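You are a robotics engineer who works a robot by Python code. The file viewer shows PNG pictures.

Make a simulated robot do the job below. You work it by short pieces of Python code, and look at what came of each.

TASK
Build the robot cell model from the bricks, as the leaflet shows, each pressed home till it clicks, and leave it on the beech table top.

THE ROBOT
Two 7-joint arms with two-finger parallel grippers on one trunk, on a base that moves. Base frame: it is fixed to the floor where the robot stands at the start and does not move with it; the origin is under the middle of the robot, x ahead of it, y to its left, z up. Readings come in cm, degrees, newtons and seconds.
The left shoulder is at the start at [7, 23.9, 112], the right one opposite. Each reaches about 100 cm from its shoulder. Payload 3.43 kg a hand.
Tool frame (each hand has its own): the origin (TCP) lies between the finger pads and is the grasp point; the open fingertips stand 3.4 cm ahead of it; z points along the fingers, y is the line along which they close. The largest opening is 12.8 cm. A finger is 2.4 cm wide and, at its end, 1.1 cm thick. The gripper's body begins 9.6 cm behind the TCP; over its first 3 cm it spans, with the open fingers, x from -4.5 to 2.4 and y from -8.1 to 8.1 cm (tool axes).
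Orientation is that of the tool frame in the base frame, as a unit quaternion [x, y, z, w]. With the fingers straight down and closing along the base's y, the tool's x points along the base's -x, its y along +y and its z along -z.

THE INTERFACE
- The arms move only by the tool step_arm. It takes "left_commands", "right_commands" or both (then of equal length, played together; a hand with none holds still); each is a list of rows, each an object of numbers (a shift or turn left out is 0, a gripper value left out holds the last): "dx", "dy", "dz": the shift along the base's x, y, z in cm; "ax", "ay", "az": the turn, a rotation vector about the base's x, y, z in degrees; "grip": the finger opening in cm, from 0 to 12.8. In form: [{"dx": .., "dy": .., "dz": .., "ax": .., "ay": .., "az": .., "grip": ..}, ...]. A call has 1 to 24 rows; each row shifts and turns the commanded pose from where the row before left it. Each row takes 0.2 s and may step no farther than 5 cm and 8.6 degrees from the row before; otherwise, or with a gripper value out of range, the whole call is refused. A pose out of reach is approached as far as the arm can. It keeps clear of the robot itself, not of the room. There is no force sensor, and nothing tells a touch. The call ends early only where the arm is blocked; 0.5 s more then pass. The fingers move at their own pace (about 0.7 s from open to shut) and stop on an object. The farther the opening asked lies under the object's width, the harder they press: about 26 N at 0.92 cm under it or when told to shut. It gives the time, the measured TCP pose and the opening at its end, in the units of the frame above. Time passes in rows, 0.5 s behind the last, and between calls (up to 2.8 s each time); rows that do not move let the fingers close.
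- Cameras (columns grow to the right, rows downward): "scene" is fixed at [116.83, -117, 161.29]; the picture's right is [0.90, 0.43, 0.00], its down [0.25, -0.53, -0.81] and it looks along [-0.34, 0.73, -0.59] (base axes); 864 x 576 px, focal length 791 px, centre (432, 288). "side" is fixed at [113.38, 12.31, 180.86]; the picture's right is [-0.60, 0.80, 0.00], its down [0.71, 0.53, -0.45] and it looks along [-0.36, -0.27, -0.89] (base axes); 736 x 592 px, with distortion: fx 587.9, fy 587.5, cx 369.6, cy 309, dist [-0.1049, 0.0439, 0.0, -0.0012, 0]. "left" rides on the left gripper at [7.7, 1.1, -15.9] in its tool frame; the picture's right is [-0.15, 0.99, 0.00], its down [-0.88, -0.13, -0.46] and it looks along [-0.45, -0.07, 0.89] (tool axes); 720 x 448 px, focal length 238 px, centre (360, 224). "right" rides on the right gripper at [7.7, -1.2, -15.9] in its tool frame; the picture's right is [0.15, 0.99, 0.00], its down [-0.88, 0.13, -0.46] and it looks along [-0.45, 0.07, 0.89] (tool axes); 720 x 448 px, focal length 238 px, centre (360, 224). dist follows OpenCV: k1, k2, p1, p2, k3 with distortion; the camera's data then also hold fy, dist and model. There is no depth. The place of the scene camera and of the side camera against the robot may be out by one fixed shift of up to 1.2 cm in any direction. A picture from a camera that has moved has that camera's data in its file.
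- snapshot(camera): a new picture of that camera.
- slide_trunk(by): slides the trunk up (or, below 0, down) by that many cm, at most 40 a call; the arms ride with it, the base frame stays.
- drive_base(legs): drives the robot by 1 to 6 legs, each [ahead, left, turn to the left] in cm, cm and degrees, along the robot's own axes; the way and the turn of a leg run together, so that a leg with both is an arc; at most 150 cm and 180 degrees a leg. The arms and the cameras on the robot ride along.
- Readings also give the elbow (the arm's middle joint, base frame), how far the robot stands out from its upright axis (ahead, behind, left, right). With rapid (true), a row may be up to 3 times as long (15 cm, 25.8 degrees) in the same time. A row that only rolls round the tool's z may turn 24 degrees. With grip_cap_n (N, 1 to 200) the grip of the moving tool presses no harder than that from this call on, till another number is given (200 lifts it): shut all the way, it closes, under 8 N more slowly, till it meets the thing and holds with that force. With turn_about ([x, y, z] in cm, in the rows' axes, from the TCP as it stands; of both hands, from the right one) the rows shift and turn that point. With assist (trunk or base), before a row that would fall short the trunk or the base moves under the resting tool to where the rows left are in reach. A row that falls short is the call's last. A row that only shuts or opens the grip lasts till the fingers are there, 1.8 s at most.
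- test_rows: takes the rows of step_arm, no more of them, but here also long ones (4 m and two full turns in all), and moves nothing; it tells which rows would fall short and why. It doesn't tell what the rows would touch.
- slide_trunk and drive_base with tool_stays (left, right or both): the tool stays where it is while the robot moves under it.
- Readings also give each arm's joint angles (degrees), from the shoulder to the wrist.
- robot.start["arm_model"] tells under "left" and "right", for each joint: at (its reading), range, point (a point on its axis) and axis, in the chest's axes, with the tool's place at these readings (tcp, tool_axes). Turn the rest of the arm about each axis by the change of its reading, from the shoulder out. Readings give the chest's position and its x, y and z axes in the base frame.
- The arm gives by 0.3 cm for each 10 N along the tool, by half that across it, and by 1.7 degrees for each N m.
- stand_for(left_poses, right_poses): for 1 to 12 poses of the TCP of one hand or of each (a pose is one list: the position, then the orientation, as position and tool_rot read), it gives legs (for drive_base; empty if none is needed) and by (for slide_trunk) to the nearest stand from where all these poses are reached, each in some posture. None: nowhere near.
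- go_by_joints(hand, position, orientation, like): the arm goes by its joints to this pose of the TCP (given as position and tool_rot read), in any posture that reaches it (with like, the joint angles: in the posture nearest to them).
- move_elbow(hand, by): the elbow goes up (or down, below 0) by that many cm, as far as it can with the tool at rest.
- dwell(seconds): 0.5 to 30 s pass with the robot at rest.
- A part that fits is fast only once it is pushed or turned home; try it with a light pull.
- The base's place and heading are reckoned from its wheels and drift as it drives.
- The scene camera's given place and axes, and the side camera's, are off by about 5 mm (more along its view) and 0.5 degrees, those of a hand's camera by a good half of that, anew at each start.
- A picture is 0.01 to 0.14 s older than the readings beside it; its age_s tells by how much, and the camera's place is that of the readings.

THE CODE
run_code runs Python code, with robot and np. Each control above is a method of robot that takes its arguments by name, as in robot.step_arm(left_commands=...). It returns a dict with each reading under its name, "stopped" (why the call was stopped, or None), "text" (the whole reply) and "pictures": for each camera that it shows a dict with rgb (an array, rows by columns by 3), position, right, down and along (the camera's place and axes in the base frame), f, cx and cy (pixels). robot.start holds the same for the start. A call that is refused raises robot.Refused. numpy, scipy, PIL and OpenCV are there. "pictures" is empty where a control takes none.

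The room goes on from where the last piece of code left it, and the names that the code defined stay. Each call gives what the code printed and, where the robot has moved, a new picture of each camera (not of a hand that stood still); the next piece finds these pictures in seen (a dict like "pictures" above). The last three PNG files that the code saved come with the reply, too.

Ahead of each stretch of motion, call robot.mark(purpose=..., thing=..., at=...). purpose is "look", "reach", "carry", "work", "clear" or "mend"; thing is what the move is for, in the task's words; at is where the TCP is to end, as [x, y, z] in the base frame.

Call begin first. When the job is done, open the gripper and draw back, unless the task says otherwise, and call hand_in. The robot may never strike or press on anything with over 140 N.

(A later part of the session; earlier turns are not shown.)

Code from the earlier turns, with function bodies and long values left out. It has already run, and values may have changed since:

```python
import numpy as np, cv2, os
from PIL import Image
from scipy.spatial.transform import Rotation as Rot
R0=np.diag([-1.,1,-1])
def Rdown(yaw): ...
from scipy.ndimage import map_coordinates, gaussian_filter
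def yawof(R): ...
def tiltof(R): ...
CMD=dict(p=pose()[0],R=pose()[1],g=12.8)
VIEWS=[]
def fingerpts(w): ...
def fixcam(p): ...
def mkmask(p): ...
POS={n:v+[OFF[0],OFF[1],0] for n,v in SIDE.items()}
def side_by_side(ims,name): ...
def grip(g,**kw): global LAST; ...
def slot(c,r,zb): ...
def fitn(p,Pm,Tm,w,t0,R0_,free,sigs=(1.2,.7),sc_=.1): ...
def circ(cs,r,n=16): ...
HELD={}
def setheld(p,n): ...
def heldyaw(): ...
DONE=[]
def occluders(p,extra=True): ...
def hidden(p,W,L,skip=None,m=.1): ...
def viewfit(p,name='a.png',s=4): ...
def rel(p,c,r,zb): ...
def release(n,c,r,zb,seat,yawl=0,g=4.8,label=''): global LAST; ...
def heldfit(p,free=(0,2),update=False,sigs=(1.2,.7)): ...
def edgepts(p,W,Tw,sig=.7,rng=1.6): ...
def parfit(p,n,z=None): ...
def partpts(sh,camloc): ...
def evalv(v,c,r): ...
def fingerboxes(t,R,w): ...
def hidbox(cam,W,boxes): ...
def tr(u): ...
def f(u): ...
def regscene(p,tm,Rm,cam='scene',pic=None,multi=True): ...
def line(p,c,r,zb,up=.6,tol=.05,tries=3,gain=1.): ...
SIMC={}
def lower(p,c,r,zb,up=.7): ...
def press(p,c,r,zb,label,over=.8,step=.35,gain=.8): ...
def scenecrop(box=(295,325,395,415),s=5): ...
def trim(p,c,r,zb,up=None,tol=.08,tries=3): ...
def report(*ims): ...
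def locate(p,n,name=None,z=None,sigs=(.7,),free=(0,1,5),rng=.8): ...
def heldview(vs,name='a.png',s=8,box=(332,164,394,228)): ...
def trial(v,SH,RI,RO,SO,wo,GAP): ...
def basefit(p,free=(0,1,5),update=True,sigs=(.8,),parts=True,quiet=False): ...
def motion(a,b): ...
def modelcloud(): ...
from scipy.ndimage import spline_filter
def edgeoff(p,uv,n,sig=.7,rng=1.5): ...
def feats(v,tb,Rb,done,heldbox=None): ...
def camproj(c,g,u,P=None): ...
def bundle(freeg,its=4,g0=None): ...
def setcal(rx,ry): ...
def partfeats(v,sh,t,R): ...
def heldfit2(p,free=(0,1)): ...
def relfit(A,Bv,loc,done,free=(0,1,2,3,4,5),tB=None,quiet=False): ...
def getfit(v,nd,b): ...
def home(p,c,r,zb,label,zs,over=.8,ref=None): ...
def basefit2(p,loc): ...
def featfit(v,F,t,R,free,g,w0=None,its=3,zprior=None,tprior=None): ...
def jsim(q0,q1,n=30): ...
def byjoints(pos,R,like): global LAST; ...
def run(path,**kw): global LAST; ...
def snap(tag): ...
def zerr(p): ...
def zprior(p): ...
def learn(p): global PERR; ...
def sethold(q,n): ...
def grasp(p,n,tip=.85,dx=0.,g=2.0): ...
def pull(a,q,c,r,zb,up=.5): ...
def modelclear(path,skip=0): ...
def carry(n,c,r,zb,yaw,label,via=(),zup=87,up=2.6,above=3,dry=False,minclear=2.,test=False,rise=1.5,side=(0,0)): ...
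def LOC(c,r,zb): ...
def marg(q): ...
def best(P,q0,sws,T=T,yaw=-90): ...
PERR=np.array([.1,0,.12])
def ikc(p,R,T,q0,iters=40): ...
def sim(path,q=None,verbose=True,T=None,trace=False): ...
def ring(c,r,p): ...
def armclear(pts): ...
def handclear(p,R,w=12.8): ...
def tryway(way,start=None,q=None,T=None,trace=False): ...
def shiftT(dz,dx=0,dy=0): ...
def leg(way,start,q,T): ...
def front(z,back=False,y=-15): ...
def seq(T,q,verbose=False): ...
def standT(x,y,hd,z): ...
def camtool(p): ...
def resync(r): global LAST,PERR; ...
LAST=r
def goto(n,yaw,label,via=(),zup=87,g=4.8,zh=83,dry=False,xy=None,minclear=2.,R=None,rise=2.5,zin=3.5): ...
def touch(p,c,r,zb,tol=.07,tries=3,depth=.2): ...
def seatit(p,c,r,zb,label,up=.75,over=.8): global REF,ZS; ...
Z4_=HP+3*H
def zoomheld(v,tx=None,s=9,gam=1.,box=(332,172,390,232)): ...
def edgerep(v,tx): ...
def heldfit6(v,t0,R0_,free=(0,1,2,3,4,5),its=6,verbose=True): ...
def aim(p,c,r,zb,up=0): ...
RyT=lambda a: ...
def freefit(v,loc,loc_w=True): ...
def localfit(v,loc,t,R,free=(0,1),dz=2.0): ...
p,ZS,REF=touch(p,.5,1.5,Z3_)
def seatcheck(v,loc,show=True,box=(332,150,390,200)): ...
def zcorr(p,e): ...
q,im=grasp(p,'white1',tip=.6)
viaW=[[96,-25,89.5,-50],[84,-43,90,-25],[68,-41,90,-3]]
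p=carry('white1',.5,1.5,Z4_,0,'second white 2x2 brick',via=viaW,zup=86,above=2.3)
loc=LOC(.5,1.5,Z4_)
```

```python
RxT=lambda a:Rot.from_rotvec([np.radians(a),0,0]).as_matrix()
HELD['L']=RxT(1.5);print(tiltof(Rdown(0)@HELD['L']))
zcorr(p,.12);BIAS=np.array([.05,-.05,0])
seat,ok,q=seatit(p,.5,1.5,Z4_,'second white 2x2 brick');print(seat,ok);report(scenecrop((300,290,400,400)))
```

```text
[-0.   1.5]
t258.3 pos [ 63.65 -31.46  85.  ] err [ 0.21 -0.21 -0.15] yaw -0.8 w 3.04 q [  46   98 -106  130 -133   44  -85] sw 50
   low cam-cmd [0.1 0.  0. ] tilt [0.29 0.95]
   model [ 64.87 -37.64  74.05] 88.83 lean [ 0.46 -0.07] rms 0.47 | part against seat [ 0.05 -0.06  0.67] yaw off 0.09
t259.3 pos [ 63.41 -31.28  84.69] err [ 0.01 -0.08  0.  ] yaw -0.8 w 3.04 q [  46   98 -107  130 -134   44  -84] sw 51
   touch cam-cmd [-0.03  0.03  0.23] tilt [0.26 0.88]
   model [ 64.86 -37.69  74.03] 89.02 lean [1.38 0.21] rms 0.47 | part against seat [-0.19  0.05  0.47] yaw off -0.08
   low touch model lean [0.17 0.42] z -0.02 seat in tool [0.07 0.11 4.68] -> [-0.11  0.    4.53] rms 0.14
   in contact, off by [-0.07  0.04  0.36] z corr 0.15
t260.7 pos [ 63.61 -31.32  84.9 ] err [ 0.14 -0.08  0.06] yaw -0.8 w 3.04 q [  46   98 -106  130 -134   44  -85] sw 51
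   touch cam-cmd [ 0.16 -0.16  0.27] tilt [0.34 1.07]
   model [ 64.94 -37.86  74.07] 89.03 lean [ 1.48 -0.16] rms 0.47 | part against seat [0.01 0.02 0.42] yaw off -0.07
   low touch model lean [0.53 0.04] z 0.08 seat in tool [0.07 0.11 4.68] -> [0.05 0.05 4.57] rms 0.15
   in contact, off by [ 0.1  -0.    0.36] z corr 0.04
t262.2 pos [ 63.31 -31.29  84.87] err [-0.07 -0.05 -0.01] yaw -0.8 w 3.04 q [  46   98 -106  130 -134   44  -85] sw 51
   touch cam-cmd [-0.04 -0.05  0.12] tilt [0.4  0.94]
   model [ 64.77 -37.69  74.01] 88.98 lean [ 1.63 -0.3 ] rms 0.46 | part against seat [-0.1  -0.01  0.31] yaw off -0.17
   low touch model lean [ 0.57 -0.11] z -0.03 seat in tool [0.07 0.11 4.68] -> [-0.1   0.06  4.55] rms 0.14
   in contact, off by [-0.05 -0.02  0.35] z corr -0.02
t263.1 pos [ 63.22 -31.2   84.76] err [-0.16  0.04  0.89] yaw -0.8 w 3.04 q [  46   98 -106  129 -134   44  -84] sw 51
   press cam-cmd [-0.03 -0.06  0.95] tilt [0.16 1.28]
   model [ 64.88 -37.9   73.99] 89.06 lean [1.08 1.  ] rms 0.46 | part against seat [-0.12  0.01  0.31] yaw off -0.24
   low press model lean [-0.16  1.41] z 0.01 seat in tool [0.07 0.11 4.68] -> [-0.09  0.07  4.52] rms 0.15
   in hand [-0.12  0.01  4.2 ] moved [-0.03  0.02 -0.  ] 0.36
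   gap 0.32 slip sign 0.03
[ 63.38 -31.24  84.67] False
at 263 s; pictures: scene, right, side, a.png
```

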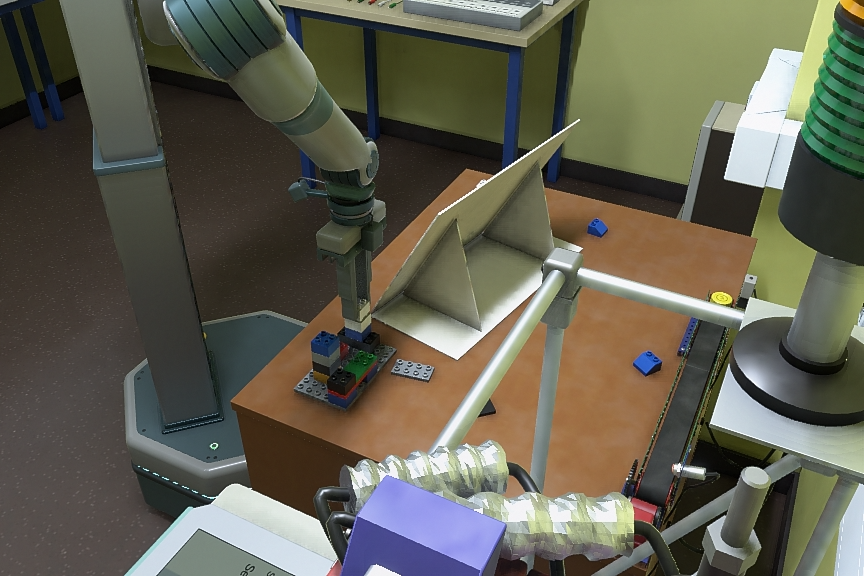

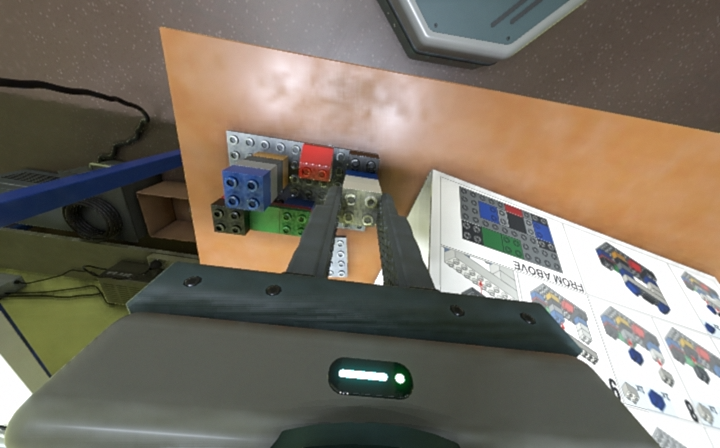

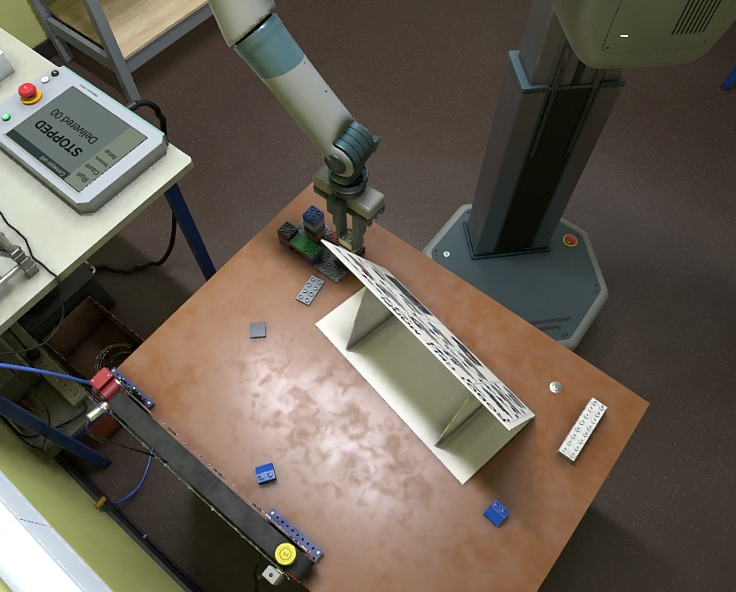

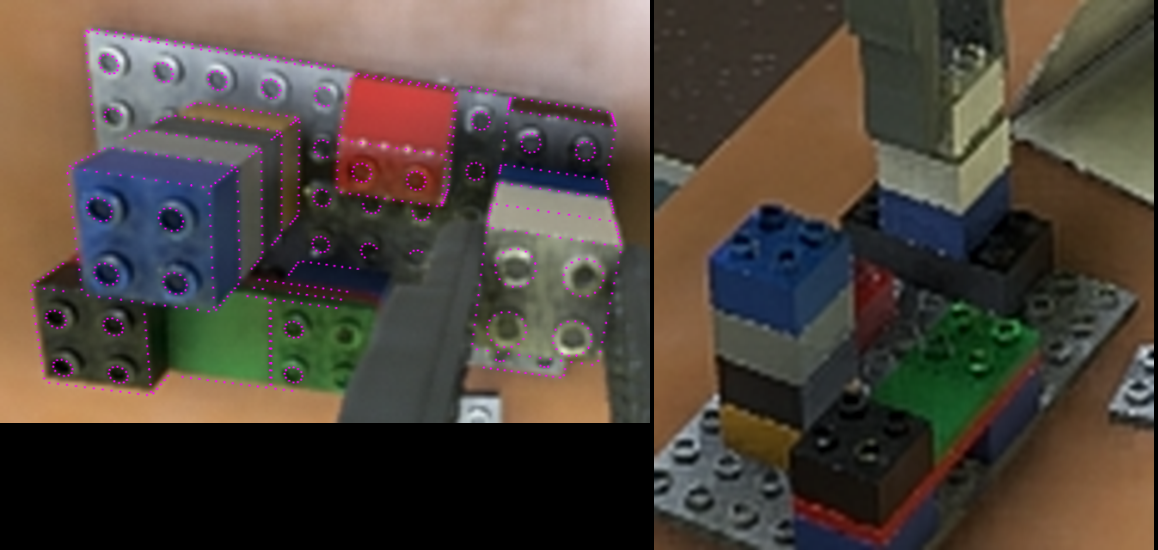

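```python
def avgsnap(cam,n=6):
    ps=[robot.snapshot(camera=cam)['pictures'][cam] for i in range(n)];p=ps[0];p['rgb']=np.mean([np.asarray(q['rgb'],float) for q in ps],0);return p
sc_=avgsnap('scene');hr=avgsnap('right')
a=cv2.resize(sc_['rgb'][292:345,338:378].astype(np.uint8),None,fx=14,fy=14,interpolation=cv2.INTER_CUBIC)
b=cv2.resize((255*(hr['rgb'][160:213,330:390]/255)**.8).astype(np.uint8),None,fx=14,fy=14,interpolation=cv2.INTER_CUBIC)
Image.fromarray(np.hstack([a,b])).save('z1.png')
def rowedge(img,y,x0,x1):
    g=img[y].sum(1) if img.ndim==3 else img[y];d=np.diff(g[x0:x1]);k=np.abs(d).argmax();k0,k1=max(0,k-1),min(len(d),k+2);w=np.abs(d[k0:k1])*(np.sign(d[k0:k1])==np.sign(d[k]))
    return x0+.5+(np.arange(k0,k1)*w).sum()/w.sum()
print('scene right edge',[(y,round(rowedge(sc_['rgb'],y,366,374),2)) for y in range(302,332)])
print('scene mid edge',[(y,round(rowedge(sc_['rgb'],y,357,364),2)) for y in range(310,338)])
print('hand left',[(y,round(rowedge(hr['rgb'],y,338,349),2)) for y in range(168,192)])
print('hand right',[(y,round(rowedge(hr['rgb'],y,374,386),2)) for y in range(172,196)])
```

```text
scene right edge [(302, np.float64(367.47)), (303, np.float64(369.07)), (304, np.float64(366.5)), (305, np.float64(369.13)), (306, np.float64(369.5)), (307, np.float64(369.49)), (308, np.float64(369.47)), (309, np.float64(369.5)), (310, np.float64(369.5)), (311, np.float64(368.57)), (312, np.float64(367.75)), (313, np.float64(370.5)), (314, np.float64(370.5)), (315, np.float64(368.27)), (316, np.float64(367.18)), (317, np.float64(370.5)), (318, np.float64(371.11)), (319, np.float64(370.78)), (320, np.float64(370.76)), (321, np.float64(370.77)), (322, np.float64(370.77)), (323, np.float64(369.79)), (324, np.float64(369.27)), (325, np.float64(368.0)), (326, np.float64(367.01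)), (327, np.float64(366.5)), (328, np.float64(370.71)), (329, np.float64(370.5)), (330, np.float64(370.59)), (331, np.float64(370.95))]
scene mid edge [(310, np.float64(360.17)), (311, np.float64(359.19)), (312, np.float64(359.27)), (313, np.float64(359.27)), (314, np.float64(359.28)), (315, np.float64(359.28)), (316, np.float64(359.39)), (317, np.float64(359.36)), (318, np.float64(362.5)), (319, np.float64(359.5)), (320, np.float64(361.27)), (321, np.float64(362.43)), (322, np.float64(361.41)), (323, np.float64(360.56)), (324, np.float64(360.5)), (325, np.float64(360.5)), (326, np.float64(360.53)), (327, np.float64(360.54)), (328, np.float64(360.58)), (329, np.float64(360.64)), (330, np.float64(362.5)), (331, np.float64(362.25)), (332, np.float64(361.58)), (333, np.float64(361.2)), (334, np.float64(360.55)), (335, np.float64(361.11)), (336, np.float64(361.32)), (337, np.float64(361.5))]
hand left [(168, np.float64(346.53)), (169, np.float64(339.7)), (170, np.float64(341.5)), (171, np.float64(341.5)), (172, np.float64(341.5)), (173, np.float64(341.5)), (174, np.float64(345.07)), (175, np.float64(344.77)), (176, np.float64(344.51)), (177, np.float64(344.19)), (178, np.float64(344.05)), (179, np.float64(343.81)), (180, np.float64(343.48)), (181, np.float64(343.09)), (182, np.float64(342.84)), (183, np.float64(342.7)), (184, np.float64(342.41)), (185, np.float64(342.27)), (186, np.float64(342.23)), (187, np.float64(342.25)), (188, np.float64(342.23)), (189, np.float64(341.9)), (190, np.float64(341.89)), (191, np.float64(341.91))]
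hand right [(172, np.float64(374.79)), (173, np.float64(381.33)), (174, np.float64(381.26)), (175, np.float64(381.32)), (176, np.float64(381.33)), (177, np.float64(377.32)), (178, np.float64(374.71)), (179, np.float64(377.65)), (180, np.float64(377.91)), (181, np.float64(378.31)), (182, np.float64(378.67)), (183, np.float64(378.84)), (184, np.float64(378.92)), (185, np.float64(379.33)), (186, np.float64(379.78)), (187, np.float64(380.19)), (188, np.float64(380.48)), (189, np.float64(380.75)), (190, np.float64(380.83)), (191, np.float64(381.14)), (192, np.float64(381.35)), (193, np.float64(381.66)), (194, np.float64(381.82)), (195, np.float64(381.16))]
at 263 s; pictures: z1.png
```

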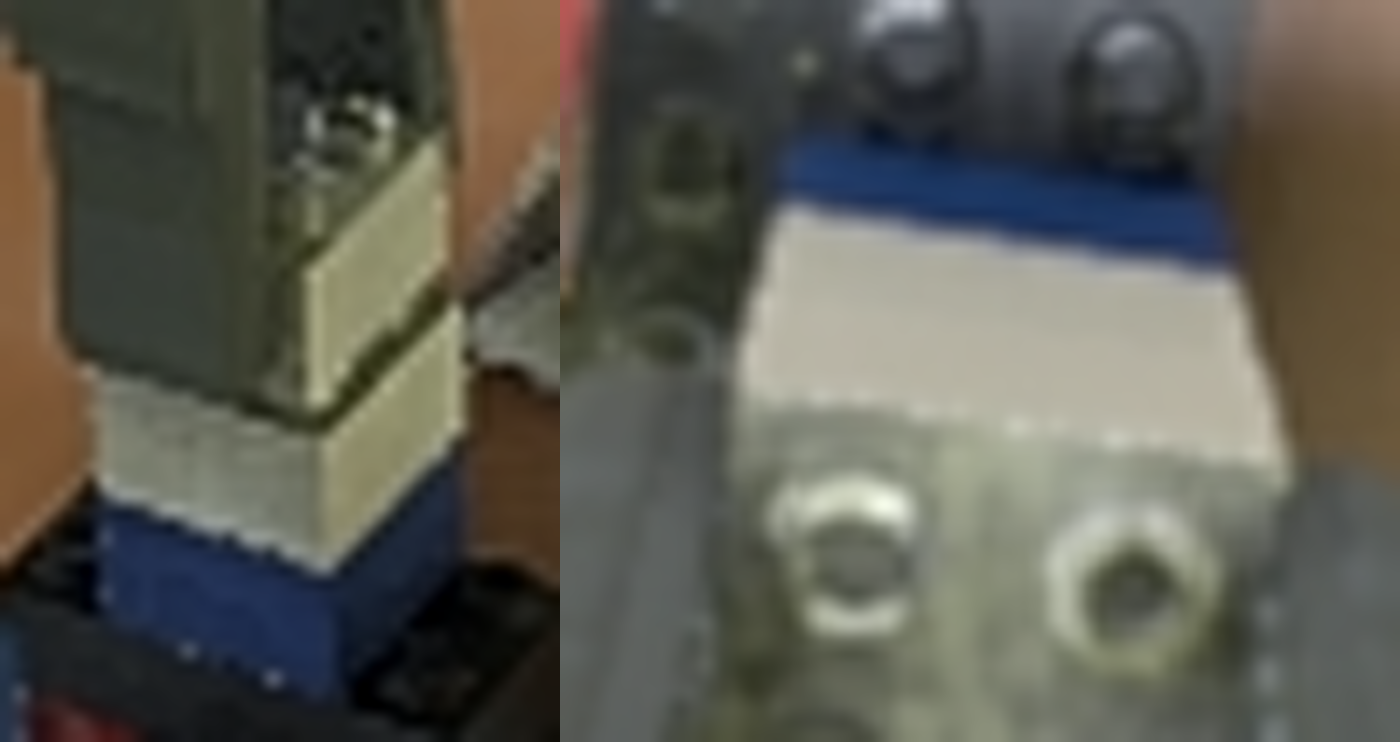

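```python
BIAS=np.array([.12,-.07,0]);zs=ZS;R=CMD['R'];g=CMD['g'];xy0=CMD['p'][:2].copy();xy=xy0+[.08,0]
robot.mark(purpose='mend',thing='second white 2x2 brick',at=[63.4,-31.3,84.7])
run([(np.r_[xy0,zs+.1],R,g),(np.r_[xy0,zs+.58],R,g),(np.r_[xy,zs+.62],R,g),(np.r_[xy,zs+.5],R,g),(np.r_[xy,zs+.34],R,g),(np.r_[xy,zs+.15],R,g)])
p=snap('touch');aim(p,.5,1.5,Z4_);t,Rm,sB=relfit(REF,p,loc,DONE);heldfit2(p,(0,1));print(p['R']@(HELD['t']-sB)-BIAS)
sc_=avgsnap('scene',3)
print('scene right edge',[round(rowedge(sc_['rgb'],y,366,374),2) for y in range(305,324)])
print('scene mid edge',[round(rowedge(sc_['rgb'],y,357,364),2) for y in range(310,330)])
a=cv2.resize(sc_['rgb'][292:345,338:378].astype(np.uint8),None,fx=10,fy=10,interpolation=cv2.INTER_CUBIC);viewfit(p);report(a)
```

```text
t264.8 pos [ 63.46 -31.31  84.84] err [-0.   -0.07  0.02] yaw -0.8 w 3.04 q [  45   98 -106  130 -134   44  -85] sw 51
   touch cam-cmd [ 0.07 -0.11  0.15] tilt [0.31 0.95]
   model [ 64.87 -37.77  74.  ] 88.78 lean [ 1.55 -0.19] rms 0.47 | part against seat [-0.1   0.    0.31] yaw off 0.04
   low touch model lean [ 0.49 -0.02] z -0.03 seat in tool [0.07 0.11 4.68] -> [-0.01  0.07  4.54] rms 0.14
   in hand [-0.13  0.01  4.2 ] moved [-0.03  0.02 -0.  ] 0.31
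[-0.03 -0.01  0.33]
scene right edge [np.float64(369.48), np.float64(369.7), np.float64(369.69), np.float64(369.7), np.float64(369.7), np.float64(369.88), np.float64(369.77), np.float64(369.36), np.float64(368.05), np.float64(369.5), np.float64(368.68), np.float64(367.72), np.float64(370.5), np.float64(370.77), np.float64(370.78), np.float64(371.22), np.float64(371.01), np.float64(370.78), np.float64(370.28)]
scene mid edge [np.float64(361.21), np.float64(360.55), np.float64(359.51), np.float64(359.55), np.float64(359.53), np.float64(359.5), np.float64(359.52), np.float64(359.81), np.float64(359.85), np.float64(362.39), np.float64(361.89), np.float64(361.5), np.float64(362.31), np.float64(361.28), np.float64(360.5), np.float64(360.5), np.float64(360.65), np.float64(360.5), np.float64(360.63), np.float64(359.5)]
at 265 s; pictures: scene, side, a.png
```

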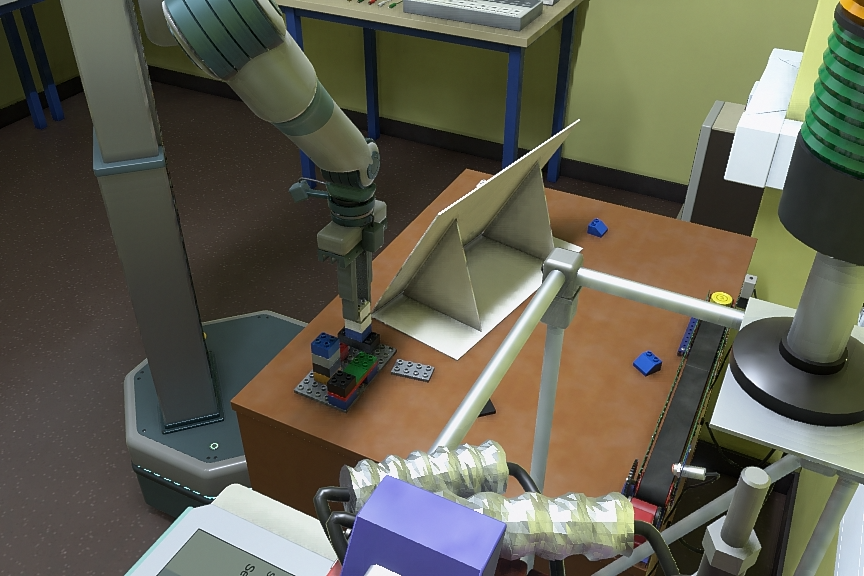

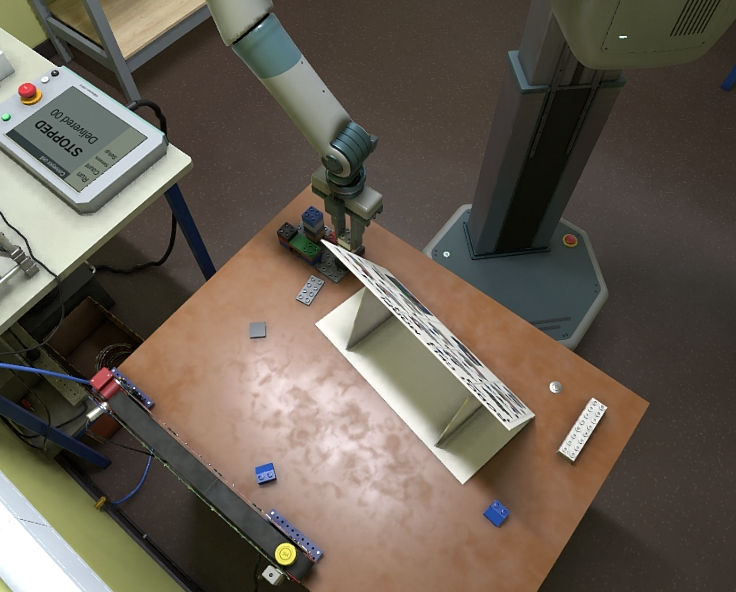

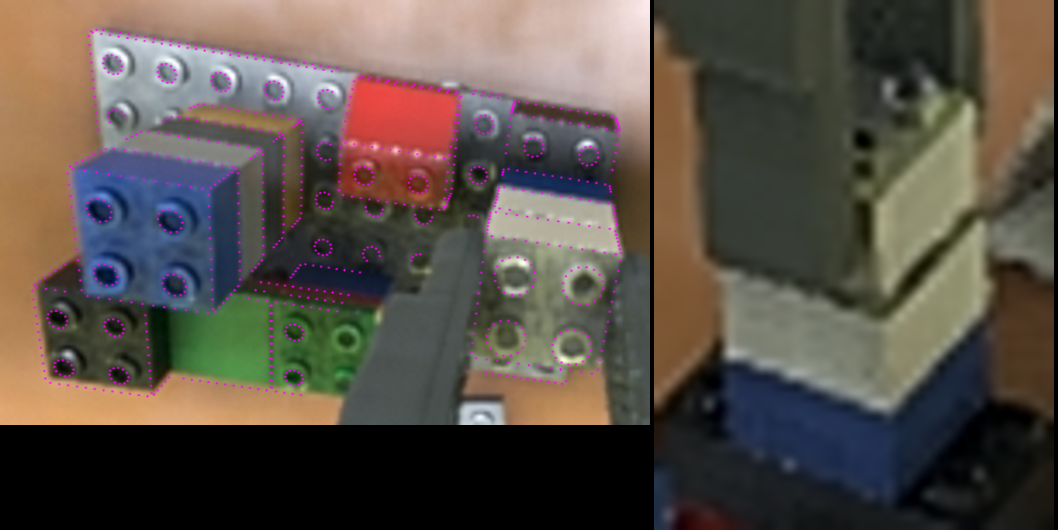

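```python
def home(p,c,r,zb,label,zs,over=.8,ref=None,dxy=(0,0)):
    """straight down from where the part rests on the studs"""
    a=np.r_[CMD['p'][:2]+dxy,zs];robot.mark(purpose='work',thing=label,at=[float(x) for x in a+PERR]);z1=CMD['p'][2];n=max(2,int(np.ceil((z1-(zs-over))/.35)))
    path=[(np.r_[a[:2],z],CMD['R'],CMD['g']) for z in np.linspace(z1,zs-over,n+1)[1:]];run(path+[path[-1]])
    q=snap('press');aim(q,c,r,zb);t,R,sB=relfit(ref or p,q,np.array([(4.5-c)*1.6,(2.5-r)*1.6,zb]),DONE);th=heldfit2(q)
    q['slip']=HELD['t'][0]-th[0];q['gap']=sB[2]-HELD['t'][2];q['sB']=sB;print('   gap',round(q['gap'],2),'slip sign',round(q['slip'],2),'off',q['R']@(th-sB)-BIAS);viewfit(q);return a,q
seat,q=home(p,.5,1.5,Z4_,'second white 2x2 brick',zs,over=.9,ref=REF,dxy=(.04,0));ok=False
if q['gap']<.15 and q['slip']<.1: seat,ok=pull(seat,q,.5,1.5,Z4_)
print(seat,ok);report(scenecrop((300,290,400,400)))
```

```text
t265.9 pos [ 63.37 -31.22  84.89] err [-0.13  0.02  1.12] yaw -0.8 w 3.04 q [  45   98 -106  129 -134   44  -84] sw 51
   press cam-cmd [-0.1   0.01  1.06] tilt [0.12 1.15]
   model [ 64.83 -37.83  74.01] 88.85 lean [1.07 1.17] rms 0.44 | part against seat [-0.11  0.02  0.33] yaw off -0.07
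   low press model lean [-0.29  1.57] z 0.05 seat in tool [0.07 0.11 4.68] -> [0.01 0.08 4.52] rms 0.15
   in hand [-0.12  0.01  4.2 ] moved [-0.03  0.02 -0.  ] 0.33
   gap 0.32 slip sign 0.03 off [0.01 0.01 0.32]
[ 63.5  -31.24  84.67] False
at 266 s; pictures: scene, side, a.png
```

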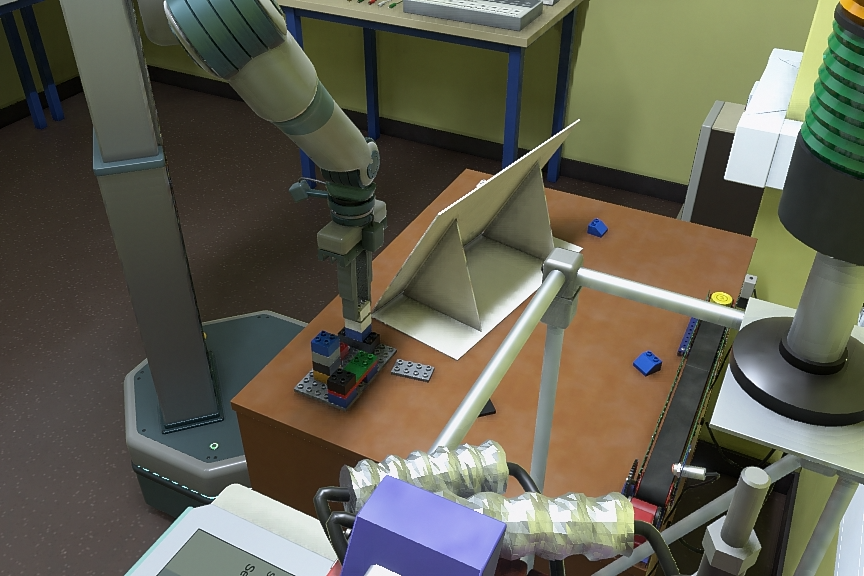

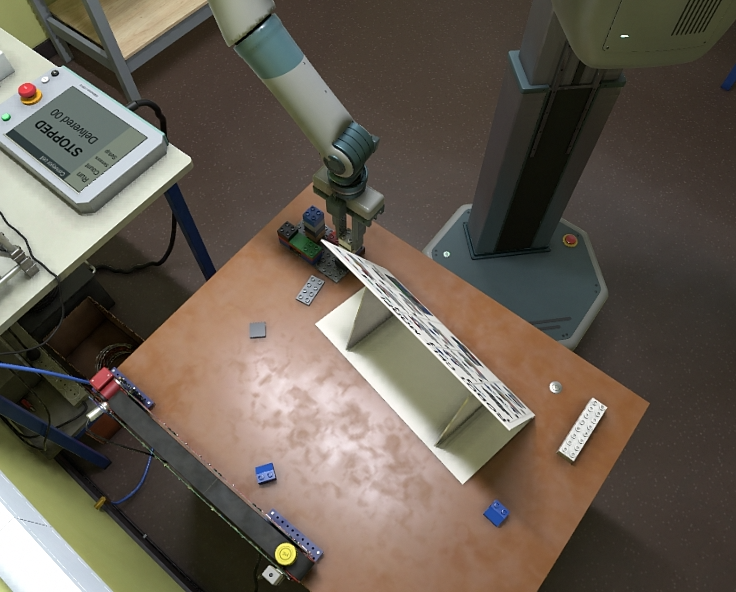

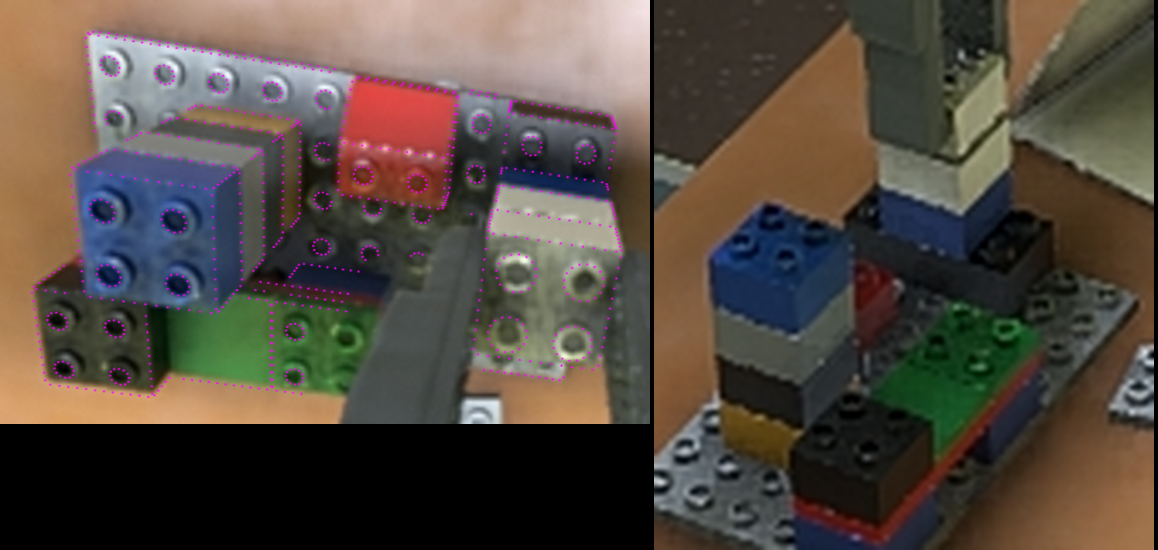

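```python
sc_=avgsnap('scene');hr=avgsnap('right');sd_=avgsnap('side')
a=cv2.resize(sc_['rgb'][292:345,338:378].astype(np.uint8),None,fx=12,fy=12,interpolation=cv2.INTER_CUBIC)
b=cv2.resize((255*(hr['rgb'][160:213,330:390]/255)**1.2).astype(np.uint8),None,fx=12,fy=12,interpolation=cv2.INTER_CUBIC)
c_=cv2.resize(sd_['rgb'][215:268,325:370].astype(np.uint8),None,fx=12,fy=12,interpolation=cv2.INTER_CUBIC)
Image.fromarray(np.hstack([a,b,c_])).save('z1.png')
f2=lambda L:[round(float(x),2) for x in L]
print('scene right edge',f2([rowedge(sc_['rgb'],y,366,374) for y in range(305,324)]))
print('scene mid edge',f2([rowedge(sc_['rgb'],y,357,364) for y in range(310,330)]))
print('hand left',f2([rowedge(hr['rgb'],y,338,349) for y in range(174,192)]))
print('hand right',f2([rowedge(hr['rgb'],y,374,386) for y in range(178,196)]))
def seamprof(img):
    xs=np.arange(349,375);ys=np.arange(170,196,.5)
    return ys,np.array([map_coordinates(np.asarray(img,float).mean(2),[y+.151*(xs-360),xs],order=1).mean() for y in ys])
for v in VIEWS[-7:]+[hr]:
    ys,pr=seamprof(v['rgb']);print(v.get('tag'),np.round(pr[10:48]).astype(int))
```

```text
scene right edge [369.5, 369.69, 370.06, 369.95, 369.93, 370.11, 370.16, 368.8, 367.82, 367.48, 368.66, 367.53, 370.5, 370.78, 371.04, 371.02, 371.01, 370.78, 370.37]
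scene mid edge [361.13, 360.32, 359.56, 359.55, 359.61, 359.82, 359.88, 360.14, 360.39, 362.4, 361.78, 362.5, 361.74, 361.05, 360.5, 360.47, 360.5, 360.5, 360.89, 360.93]
hand left [344.83, 344.8, 344.53, 344.19, 344.05, 343.85, 343.6, 343.15, 342.99, 342.86, 342.41, 342.14, 342.07, 342.22, 342.24, 341.87, 341.85, 341.87]
hand right [377.82, 378.32, 378.55, 378.84, 378.94, 379.23, 379.45, 379.66, 379.86, 380.18, 380.47, 380.74, 380.84, 381.14, 381.35, 381.66, 381.82, 381.16]
low [135 145 147 147 147 147 148 149 150 151 150 141 124 112 115 129 145 152 154 154 153 153 152 152 152 151 152 153 153 149 138 126 120 118 118 119 120 121]
touch [ 41  49  67  91 116 132 138 139 139 139 140 141 141 142 142 143 145 146 146 146 146 146 146 146 146 147 148 149 149 144 133 122 116 113 113 115 115 116]
touch [119 143 154 156 157 156 156 156 157 159 160 159 153 142 135 142 153 159 162 162 161 161 161 161 161 161 162 162 163 158 145 133 126 124 124 126 127 128]
touch [ 48  62  84 111 135 147 151 151 151 152 153 153 154 155 155 156 157 158 158 158 158 158 158 158 158 159 160 161 161 157 145 132 125 122 122 123 124 125]
press [ 42  50  69  94 120 137 144 145 145 146 146 147 147 148 149 151 152 153 154 154 154 154 154 154 154 155 157 158 158 155 144 133 127 125 125 126 126 126]
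touch [ 88 118 146 163 168 169 168 168 168 169 169 171 173 177 178 175 173 172 172 172 172 172 173 173 172 173 174 175 175 171 158 145 138 134 134 136 136 137]
press [ 75 102 130 150 157 159 160 160 160 160 161 163 165 169 170 166 165 165 164 165 165 165 165 166 166 167 168 168 169 165 154 143 137 135 134 135 135 135]
None [ 73  99 127 146 154 156 156 156 156 157 157 159 161 165 166 163 161 161 160 161 161 161 162 162 162 162 164 164 165 161 150 140 134 131 131 132 132 132]
at 266 s; pictures: z1.png
```

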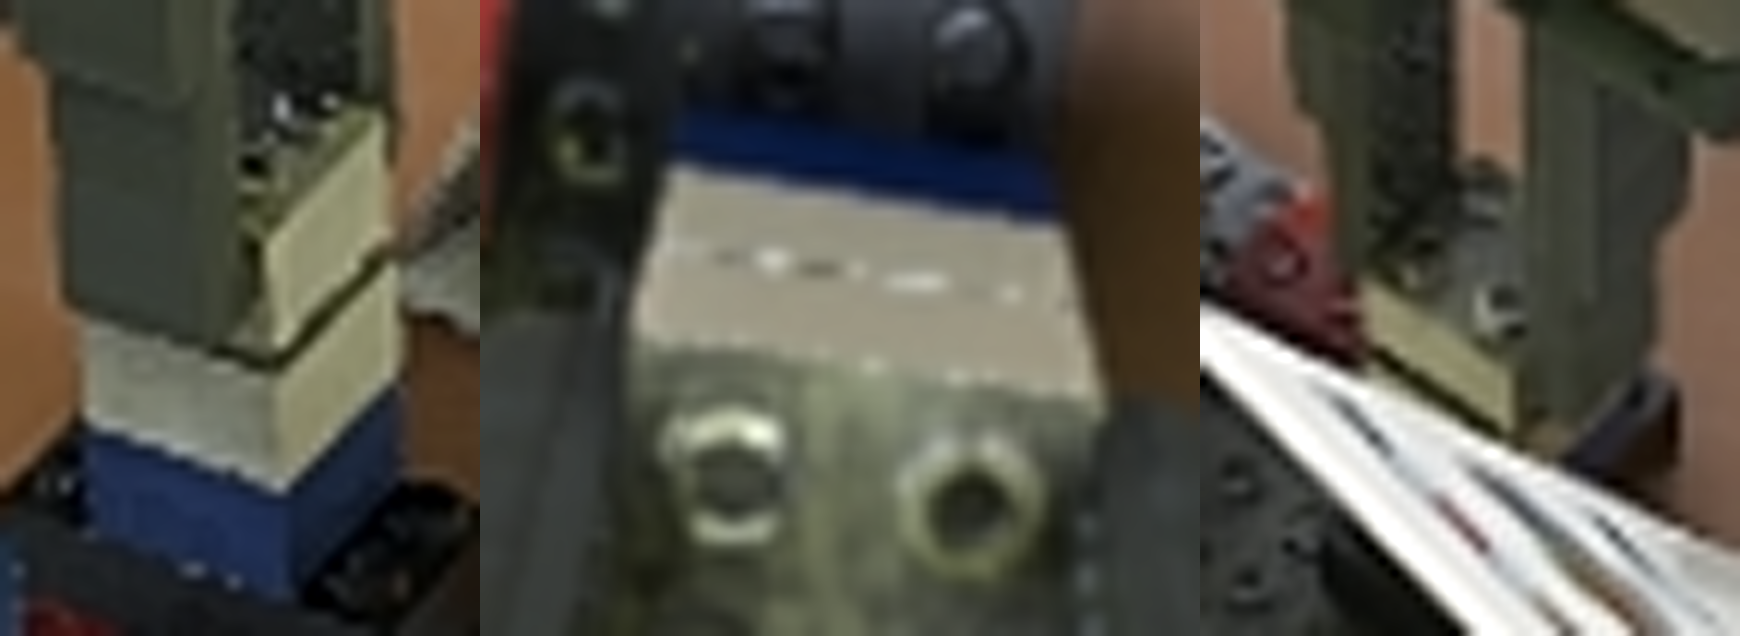

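```python
BIAS=np.array([.18,-.07,0]);xy0=CMD['p'][:2].copy();xy=np.array([63.55,-31.24])
robot.mark(purpose='mend',thing='second white 2x2 brick',at=[63.5,-31.3,84.7])
run([(np.r_[xy0,zs+.05],R,g),(np.r_[xy0,zs+.5],R,g),(np.r_[xy,zs+.55],R,g),(np.r_[xy,zs+.42],R,g),(np.r_[xy,zs+.25],R,g),(np.r_[xy,zs+.08],R,g)])
p=snap('touch');aim(p,.5,1.5,Z4_);t,Rm,sB=relfit(REF,p,loc,DONE);heldfit2(p,(0,1));print(p['R']@(HELD['t']-sB)-BIAS)
def seamcheck():
    sc_=avgsnap('scene',3);hr=avgsnap('right',3)
    print('scene right edge',f2([rowedge(sc_['rgb'],y,366,374) for y in range(305,324)]))
    print('scene mid edge',f2([rowedge(sc_['rgb'],y,357,364) for y in range(310,330)]))
    print('hand left',f2([rowedge(hr['rgb'],y,338,349) for y in range(174,192)]))
    print('hand right',f2([rowedge(hr['rgb'],y,374,386) for y in range(178,196)]))
    print(np.round(seamprof(hr['rgb'])[1][10:48]).astype(int))
    a=cv2.resize(sc_['rgb'][292:345,338:378].astype(np.uint8),None,fx=10,fy=10,interpolation=cv2.INTER_CUBIC)
    b=cv2.resize(hr['rgb'][160:213,330:390].astype(np.uint8),None,fx=10,fy=10,interpolation=cv2.INTER_CUBIC);Image.fromarray(np.hstack([a,b])).save('z1.png')
seamcheck()
```

```text
t267.4 pos [ 63.65 -31.43  84.82] err [ 0.1  -0.19  0.07] yaw -0.8 w 3.04 q [  45   98 -106  129 -134   44  -85] sw 51
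   touch cam-cmd [ 0.1  -0.22  0.2 ] tilt [0.37 0.99]
   model [ 64.93 -37.91  74.04] 89.26 lean [ 1.7  -0.13] rms 0.46 | part against seat [-0.06  0.03  0.26] yaw off -0.39
   low touch model lean [0.44 0.07] z 0.04 seat in tool [0.07 0.11 4.68] -> [0.11 0.05 4.46] rms 0.15
   in hand [-0.12  0.01  4.2 ] moved [-0.02  0.02 -0.  ] 0.34
[0.02 0.01 0.25]
scene right edge [366.97, 366.5, 370.19, 370.25, 370.45, 370.55, 370.48, 369.83, 368.63, 369.5, 368.66, 370.5, 370.5, 370.5, 370.5, 370.5, 370.5, 370.5, 370.02]
scene mid edge [362.24, 361.22, 360.57, 359.97, 360.24, 360.26, 360.27, 360.25, 360.32, 360.39, 362.4, 361.5, 362.38, 361.24, 360.64, 360.5, 360.5, 360.5, 360.5, 357.5]
hand left [344.78, 344.35, 344.23, 344.12, 343.79, 343.5, 343.17, 343.09, 343.11, 342.98, 342.55, 342.44, 342.57, 342.35, 342.25, 341.77, 341.79, 341.84]
hand right [378.59, 378.79, 378.93, 379.33, 379.51, 379.55, 379.83, 379.59, 379.78, 380.19, 380.49, 380.77, 380.87, 381.19, 381.39, 381.76, 381.82, 381.15]
[136 156 162 163 163 162 162 163 164 166 167 164 153 136 130 141 156 165 168 168 167 166 166 166 166 166 167 168 169 164 152 140 133 129 130 131 132 132]
at 267 s; pictures: scene, side, z1.png
```

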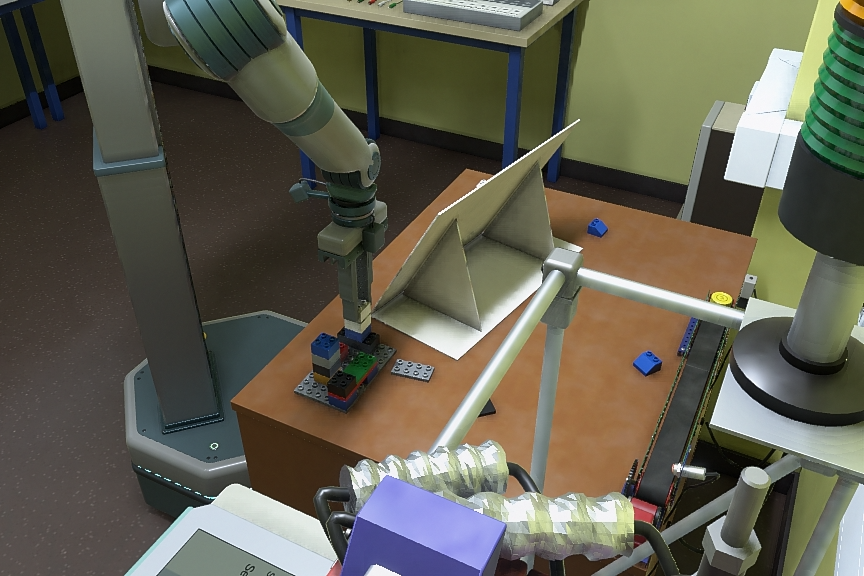

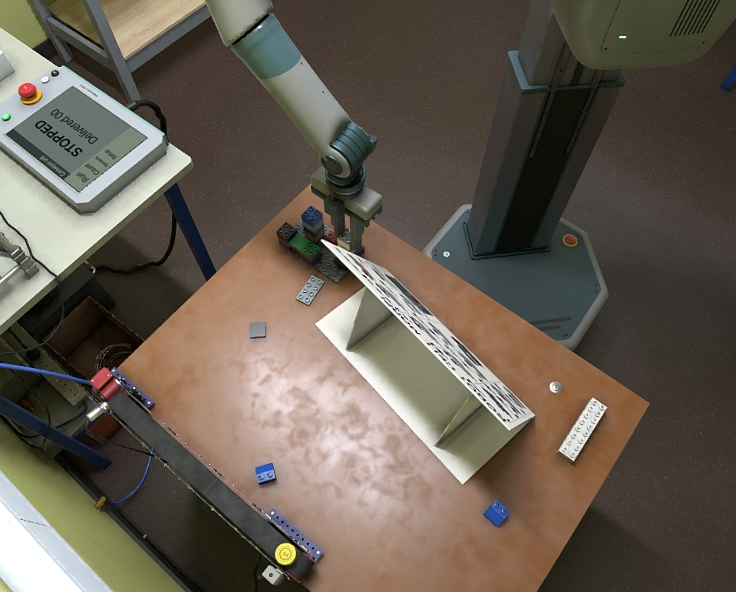

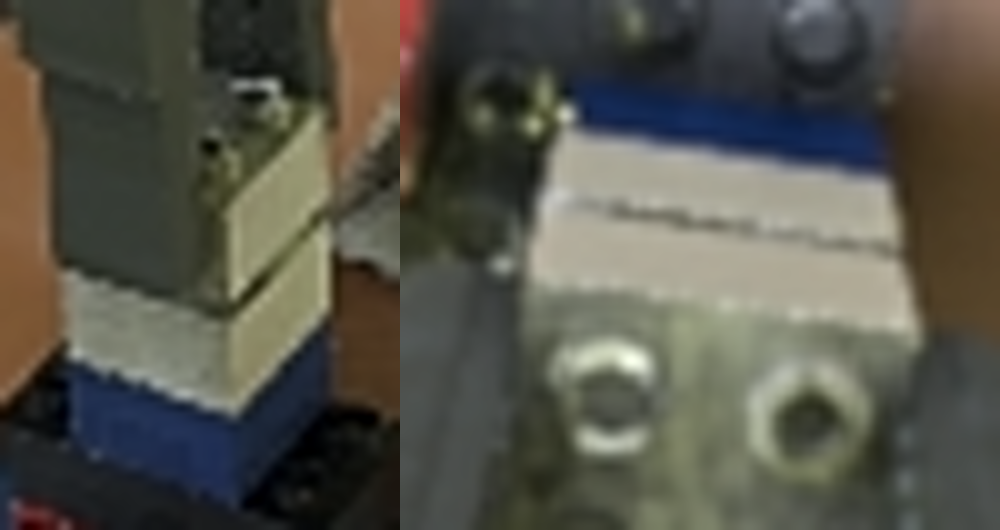

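```python
seat,q=home(p,.5,1.5,Z4_,'second white 2x2 brick',zs,over=.9,ref=REF);ok=False
if q['gap']<.1 and q['slip']<.1: seat,ok=pull(seat,q,.5,1.5,Z4_)
print(seat,ok);report(scenecrop((300,290,400,400)))
```

```text
t268.3 pos [ 63.43 -31.28  84.31] err [-0.12 -0.04  0.54] yaw -0.8 w 3.04 q [  44   97 -106  129 -134   44  -84] sw 51
   press cam-cmd [-0.07 -0.07  0.63] tilt [0.42 1.16]
   model [ 64.85 -37.93  74.02] 89.26 lean [1.01 1.21] rms 0.45 | part against seat [-0.08  0.03 -0.1 ] yaw off -0.58
   low press model lean [-0.31  1.53] z 0.02 seat in tool [0.07 0.11 4.68] -> [0.09 0.05 4.12] rms 0.15
   in hand [-0.12  0.01  4.2 ] moved [-0.03  0.02 -0.  ] 0.37
   gap -0.09 slip sign 0.03 off [ 0.03  0.03 -0.09]
t269.3 pos [ 63.62 -31.31  84.85] err [ 0.07 -0.07 -0.04] yaw -0.8 w 3.04 q [  44   98 -105  129 -134   44  -85] sw 51
   pull cam-cmd [ 0.1  -0.15  0.11] tilt [0.32 0.92]
   model [ 65.03 -37.9   74.52] 89.48 lean [1.06 0.4 ] rms 0.45 | part against seat [-0.07  0.04 -0.11] yaw off -0.61
hand rose 0.57 model scale 0.9964 shift [ 0.49 -0.24] 0.91 HOLDS
[ 63.55 -31.24  84.31] True
at 269 s; pictures: scene, side, a.png
```

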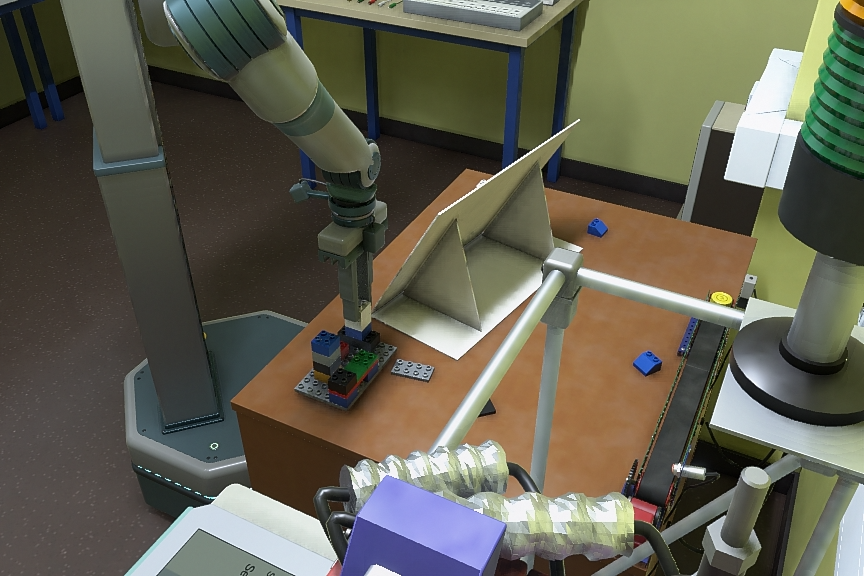

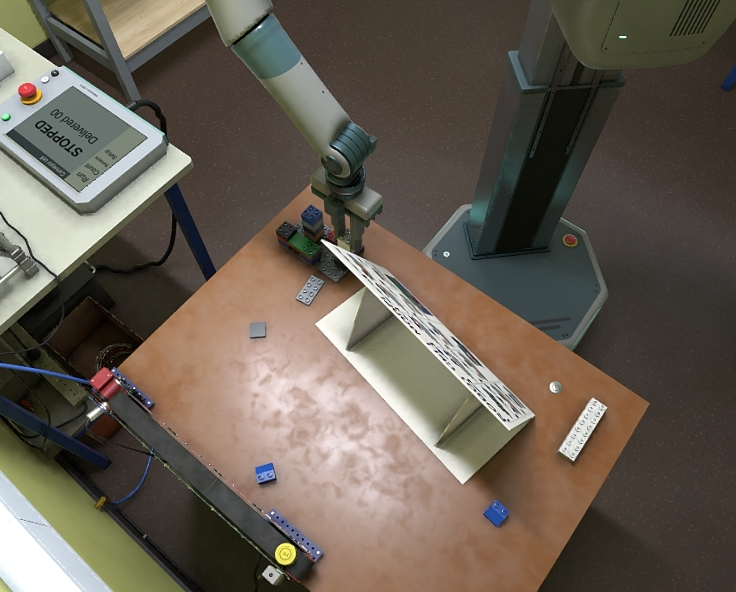

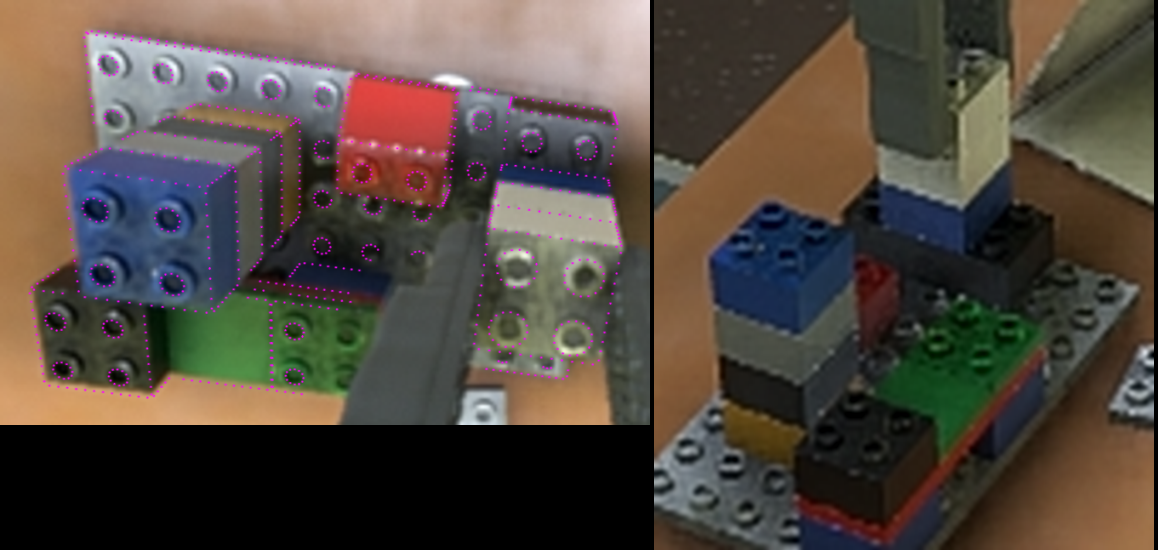

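```python
def gradsG(p,sig,gam):
    key=('sG',sig,gam)
    if key not in p:
        im=(np.asarray(p['rgb'],np.float32)/255)**gam
        p[key]=[np.stack([spline_filter(gaussian_filter(im[...,c],sig,order=o),3) for c in range(3)]) for o in((0,1),(1,0))]+[np.stack([gaussian_filter(im[...,c],1.2) for c in range(3)])]
    return p[key]
edgeoff0=edgeoff
def edgeoffG(p,uv,n,sig=.7,rng=1.5,gam=2.2):
    gx,gy,mu=gradsG(p,sig,gam);ds=np.arange(-rng,rng+.01,.1);Q=uv[:,None]+ds[None,:,None]*n[:,None];co=[Q[...,1],Q[...,0]];g=0
    for c in range(3):
        m=map_coordinates(mu[c],[uv[:,1],uv[:,0]],order=1)+.03**gam;sc=255*.5/gam*m**(.5/gam-1)
        g=g+((map_coordinates(gx[c],co,order=3,prefilter=False)*n[:,:1]+map_coordinates(gy[c],co,order=3,prefilter=False)*n[:,1:])*sc[:,None])**2
    g=np.sqrt(g);k=g.argmax(1);kk=np.clip(k,1,len(ds)-2);i=np.arange(len(k));a,b,c=g[i,kk-1],g[i,kk],g[i,kk+1]
    return ds[kk]+.1*np.clip(.5*(a-c)/np.minimum(a-2*b+c,-1e-9),-1,1),g.max(1),(k>0)&(k<len(ds)-1)
ND={'hov_blk1':5,'hov_rs':6,'hov_orange':7,'hov_blk24':8,'hov_blue3':9,'before_drive':10,'after_drive':10,'hov_blk2':10,'hov_grey':11,'hov_white2':12,'after':13,'hov_blue2':13,'hov_white1':14}
print([d[0] for d in DONE])
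CS=[]
for v in VIEWS:
    if v['tag'] in ND and 'fit3' in v:
        t,R=v['fit3'];hb=('held',('brick',2,2) if v['tag']!='hov_blk24' else ('brick',4,2),v['t']+v['R']@[0,0,4.2],v['R']@R0)
        CS.append(dict(v=v,t=t,R=R,F=feats(v,t,R,DONE[:ND[v['tag']]],hb)))
print([c['v']['tag'] for c in CS])
G00=np.zeros(12)
for gam in (.5,1,1.6,2.2,3):
    edgeoff=lambda p,uv,n,sig=.7,rng=1.5:edgeoffG(p,uv,n,sig,rng,gam)
    out=[]
    for c in CS:
        t,R,s=featfit(c['v'],c['F'],c['t'],c['R'],(0,1,2,3,4,5),G00,its=6);ln=c['v']['R'].T@R[:,2]-c['v']['R'].T@[0,0,1]
        out.append([t[2],*np.degrees(ln[:2]),s])
    out=np.array(out);print(gam,'z,lean(tool x,y),rms',out.mean(0),out.std(0))
edgeoff=edgeoff0
```

```text
['blue4', 'blue1', 'red6', 'green', 'gtile', 'blk1', 'rs', 'orange', 'blk24', 'blue3', 'blk2', 'grey', 'white2', 'blue2']
['hov_blk24', 'hov_blue3', 'before_drive', 'after_drive', 'hov_blk2', 'hov_grey', 'hov_white2', 'after', 'hov_blue2', 'hov_white1']
0.5 z,lean(tool x,y),rms [73.98 -2.11 -0.26  0.45] [0.08 0.57 0.46 0.01]
1 z,lean(tool x,y),rms [73.98 -2.13 -0.27  0.43] [0.08 0.55 0.42 0.01]
1.6 z,lean(tool x,y),rms [73.98 -2.14 -0.26  0.42] [0.07 0.57 0.41 0.01]
2.2 z,lean(tool x,y),rms [73.98 -2.16 -0.26  0.41] [0.07 0.58 0.41 0.01]
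3 z,lean(tool x,y),rms [73.98 -2.18 -0.25  0.41] [0.07 0.58 0.41 0.01]
at 269 s; pictures: none, as the robot has not moved
```

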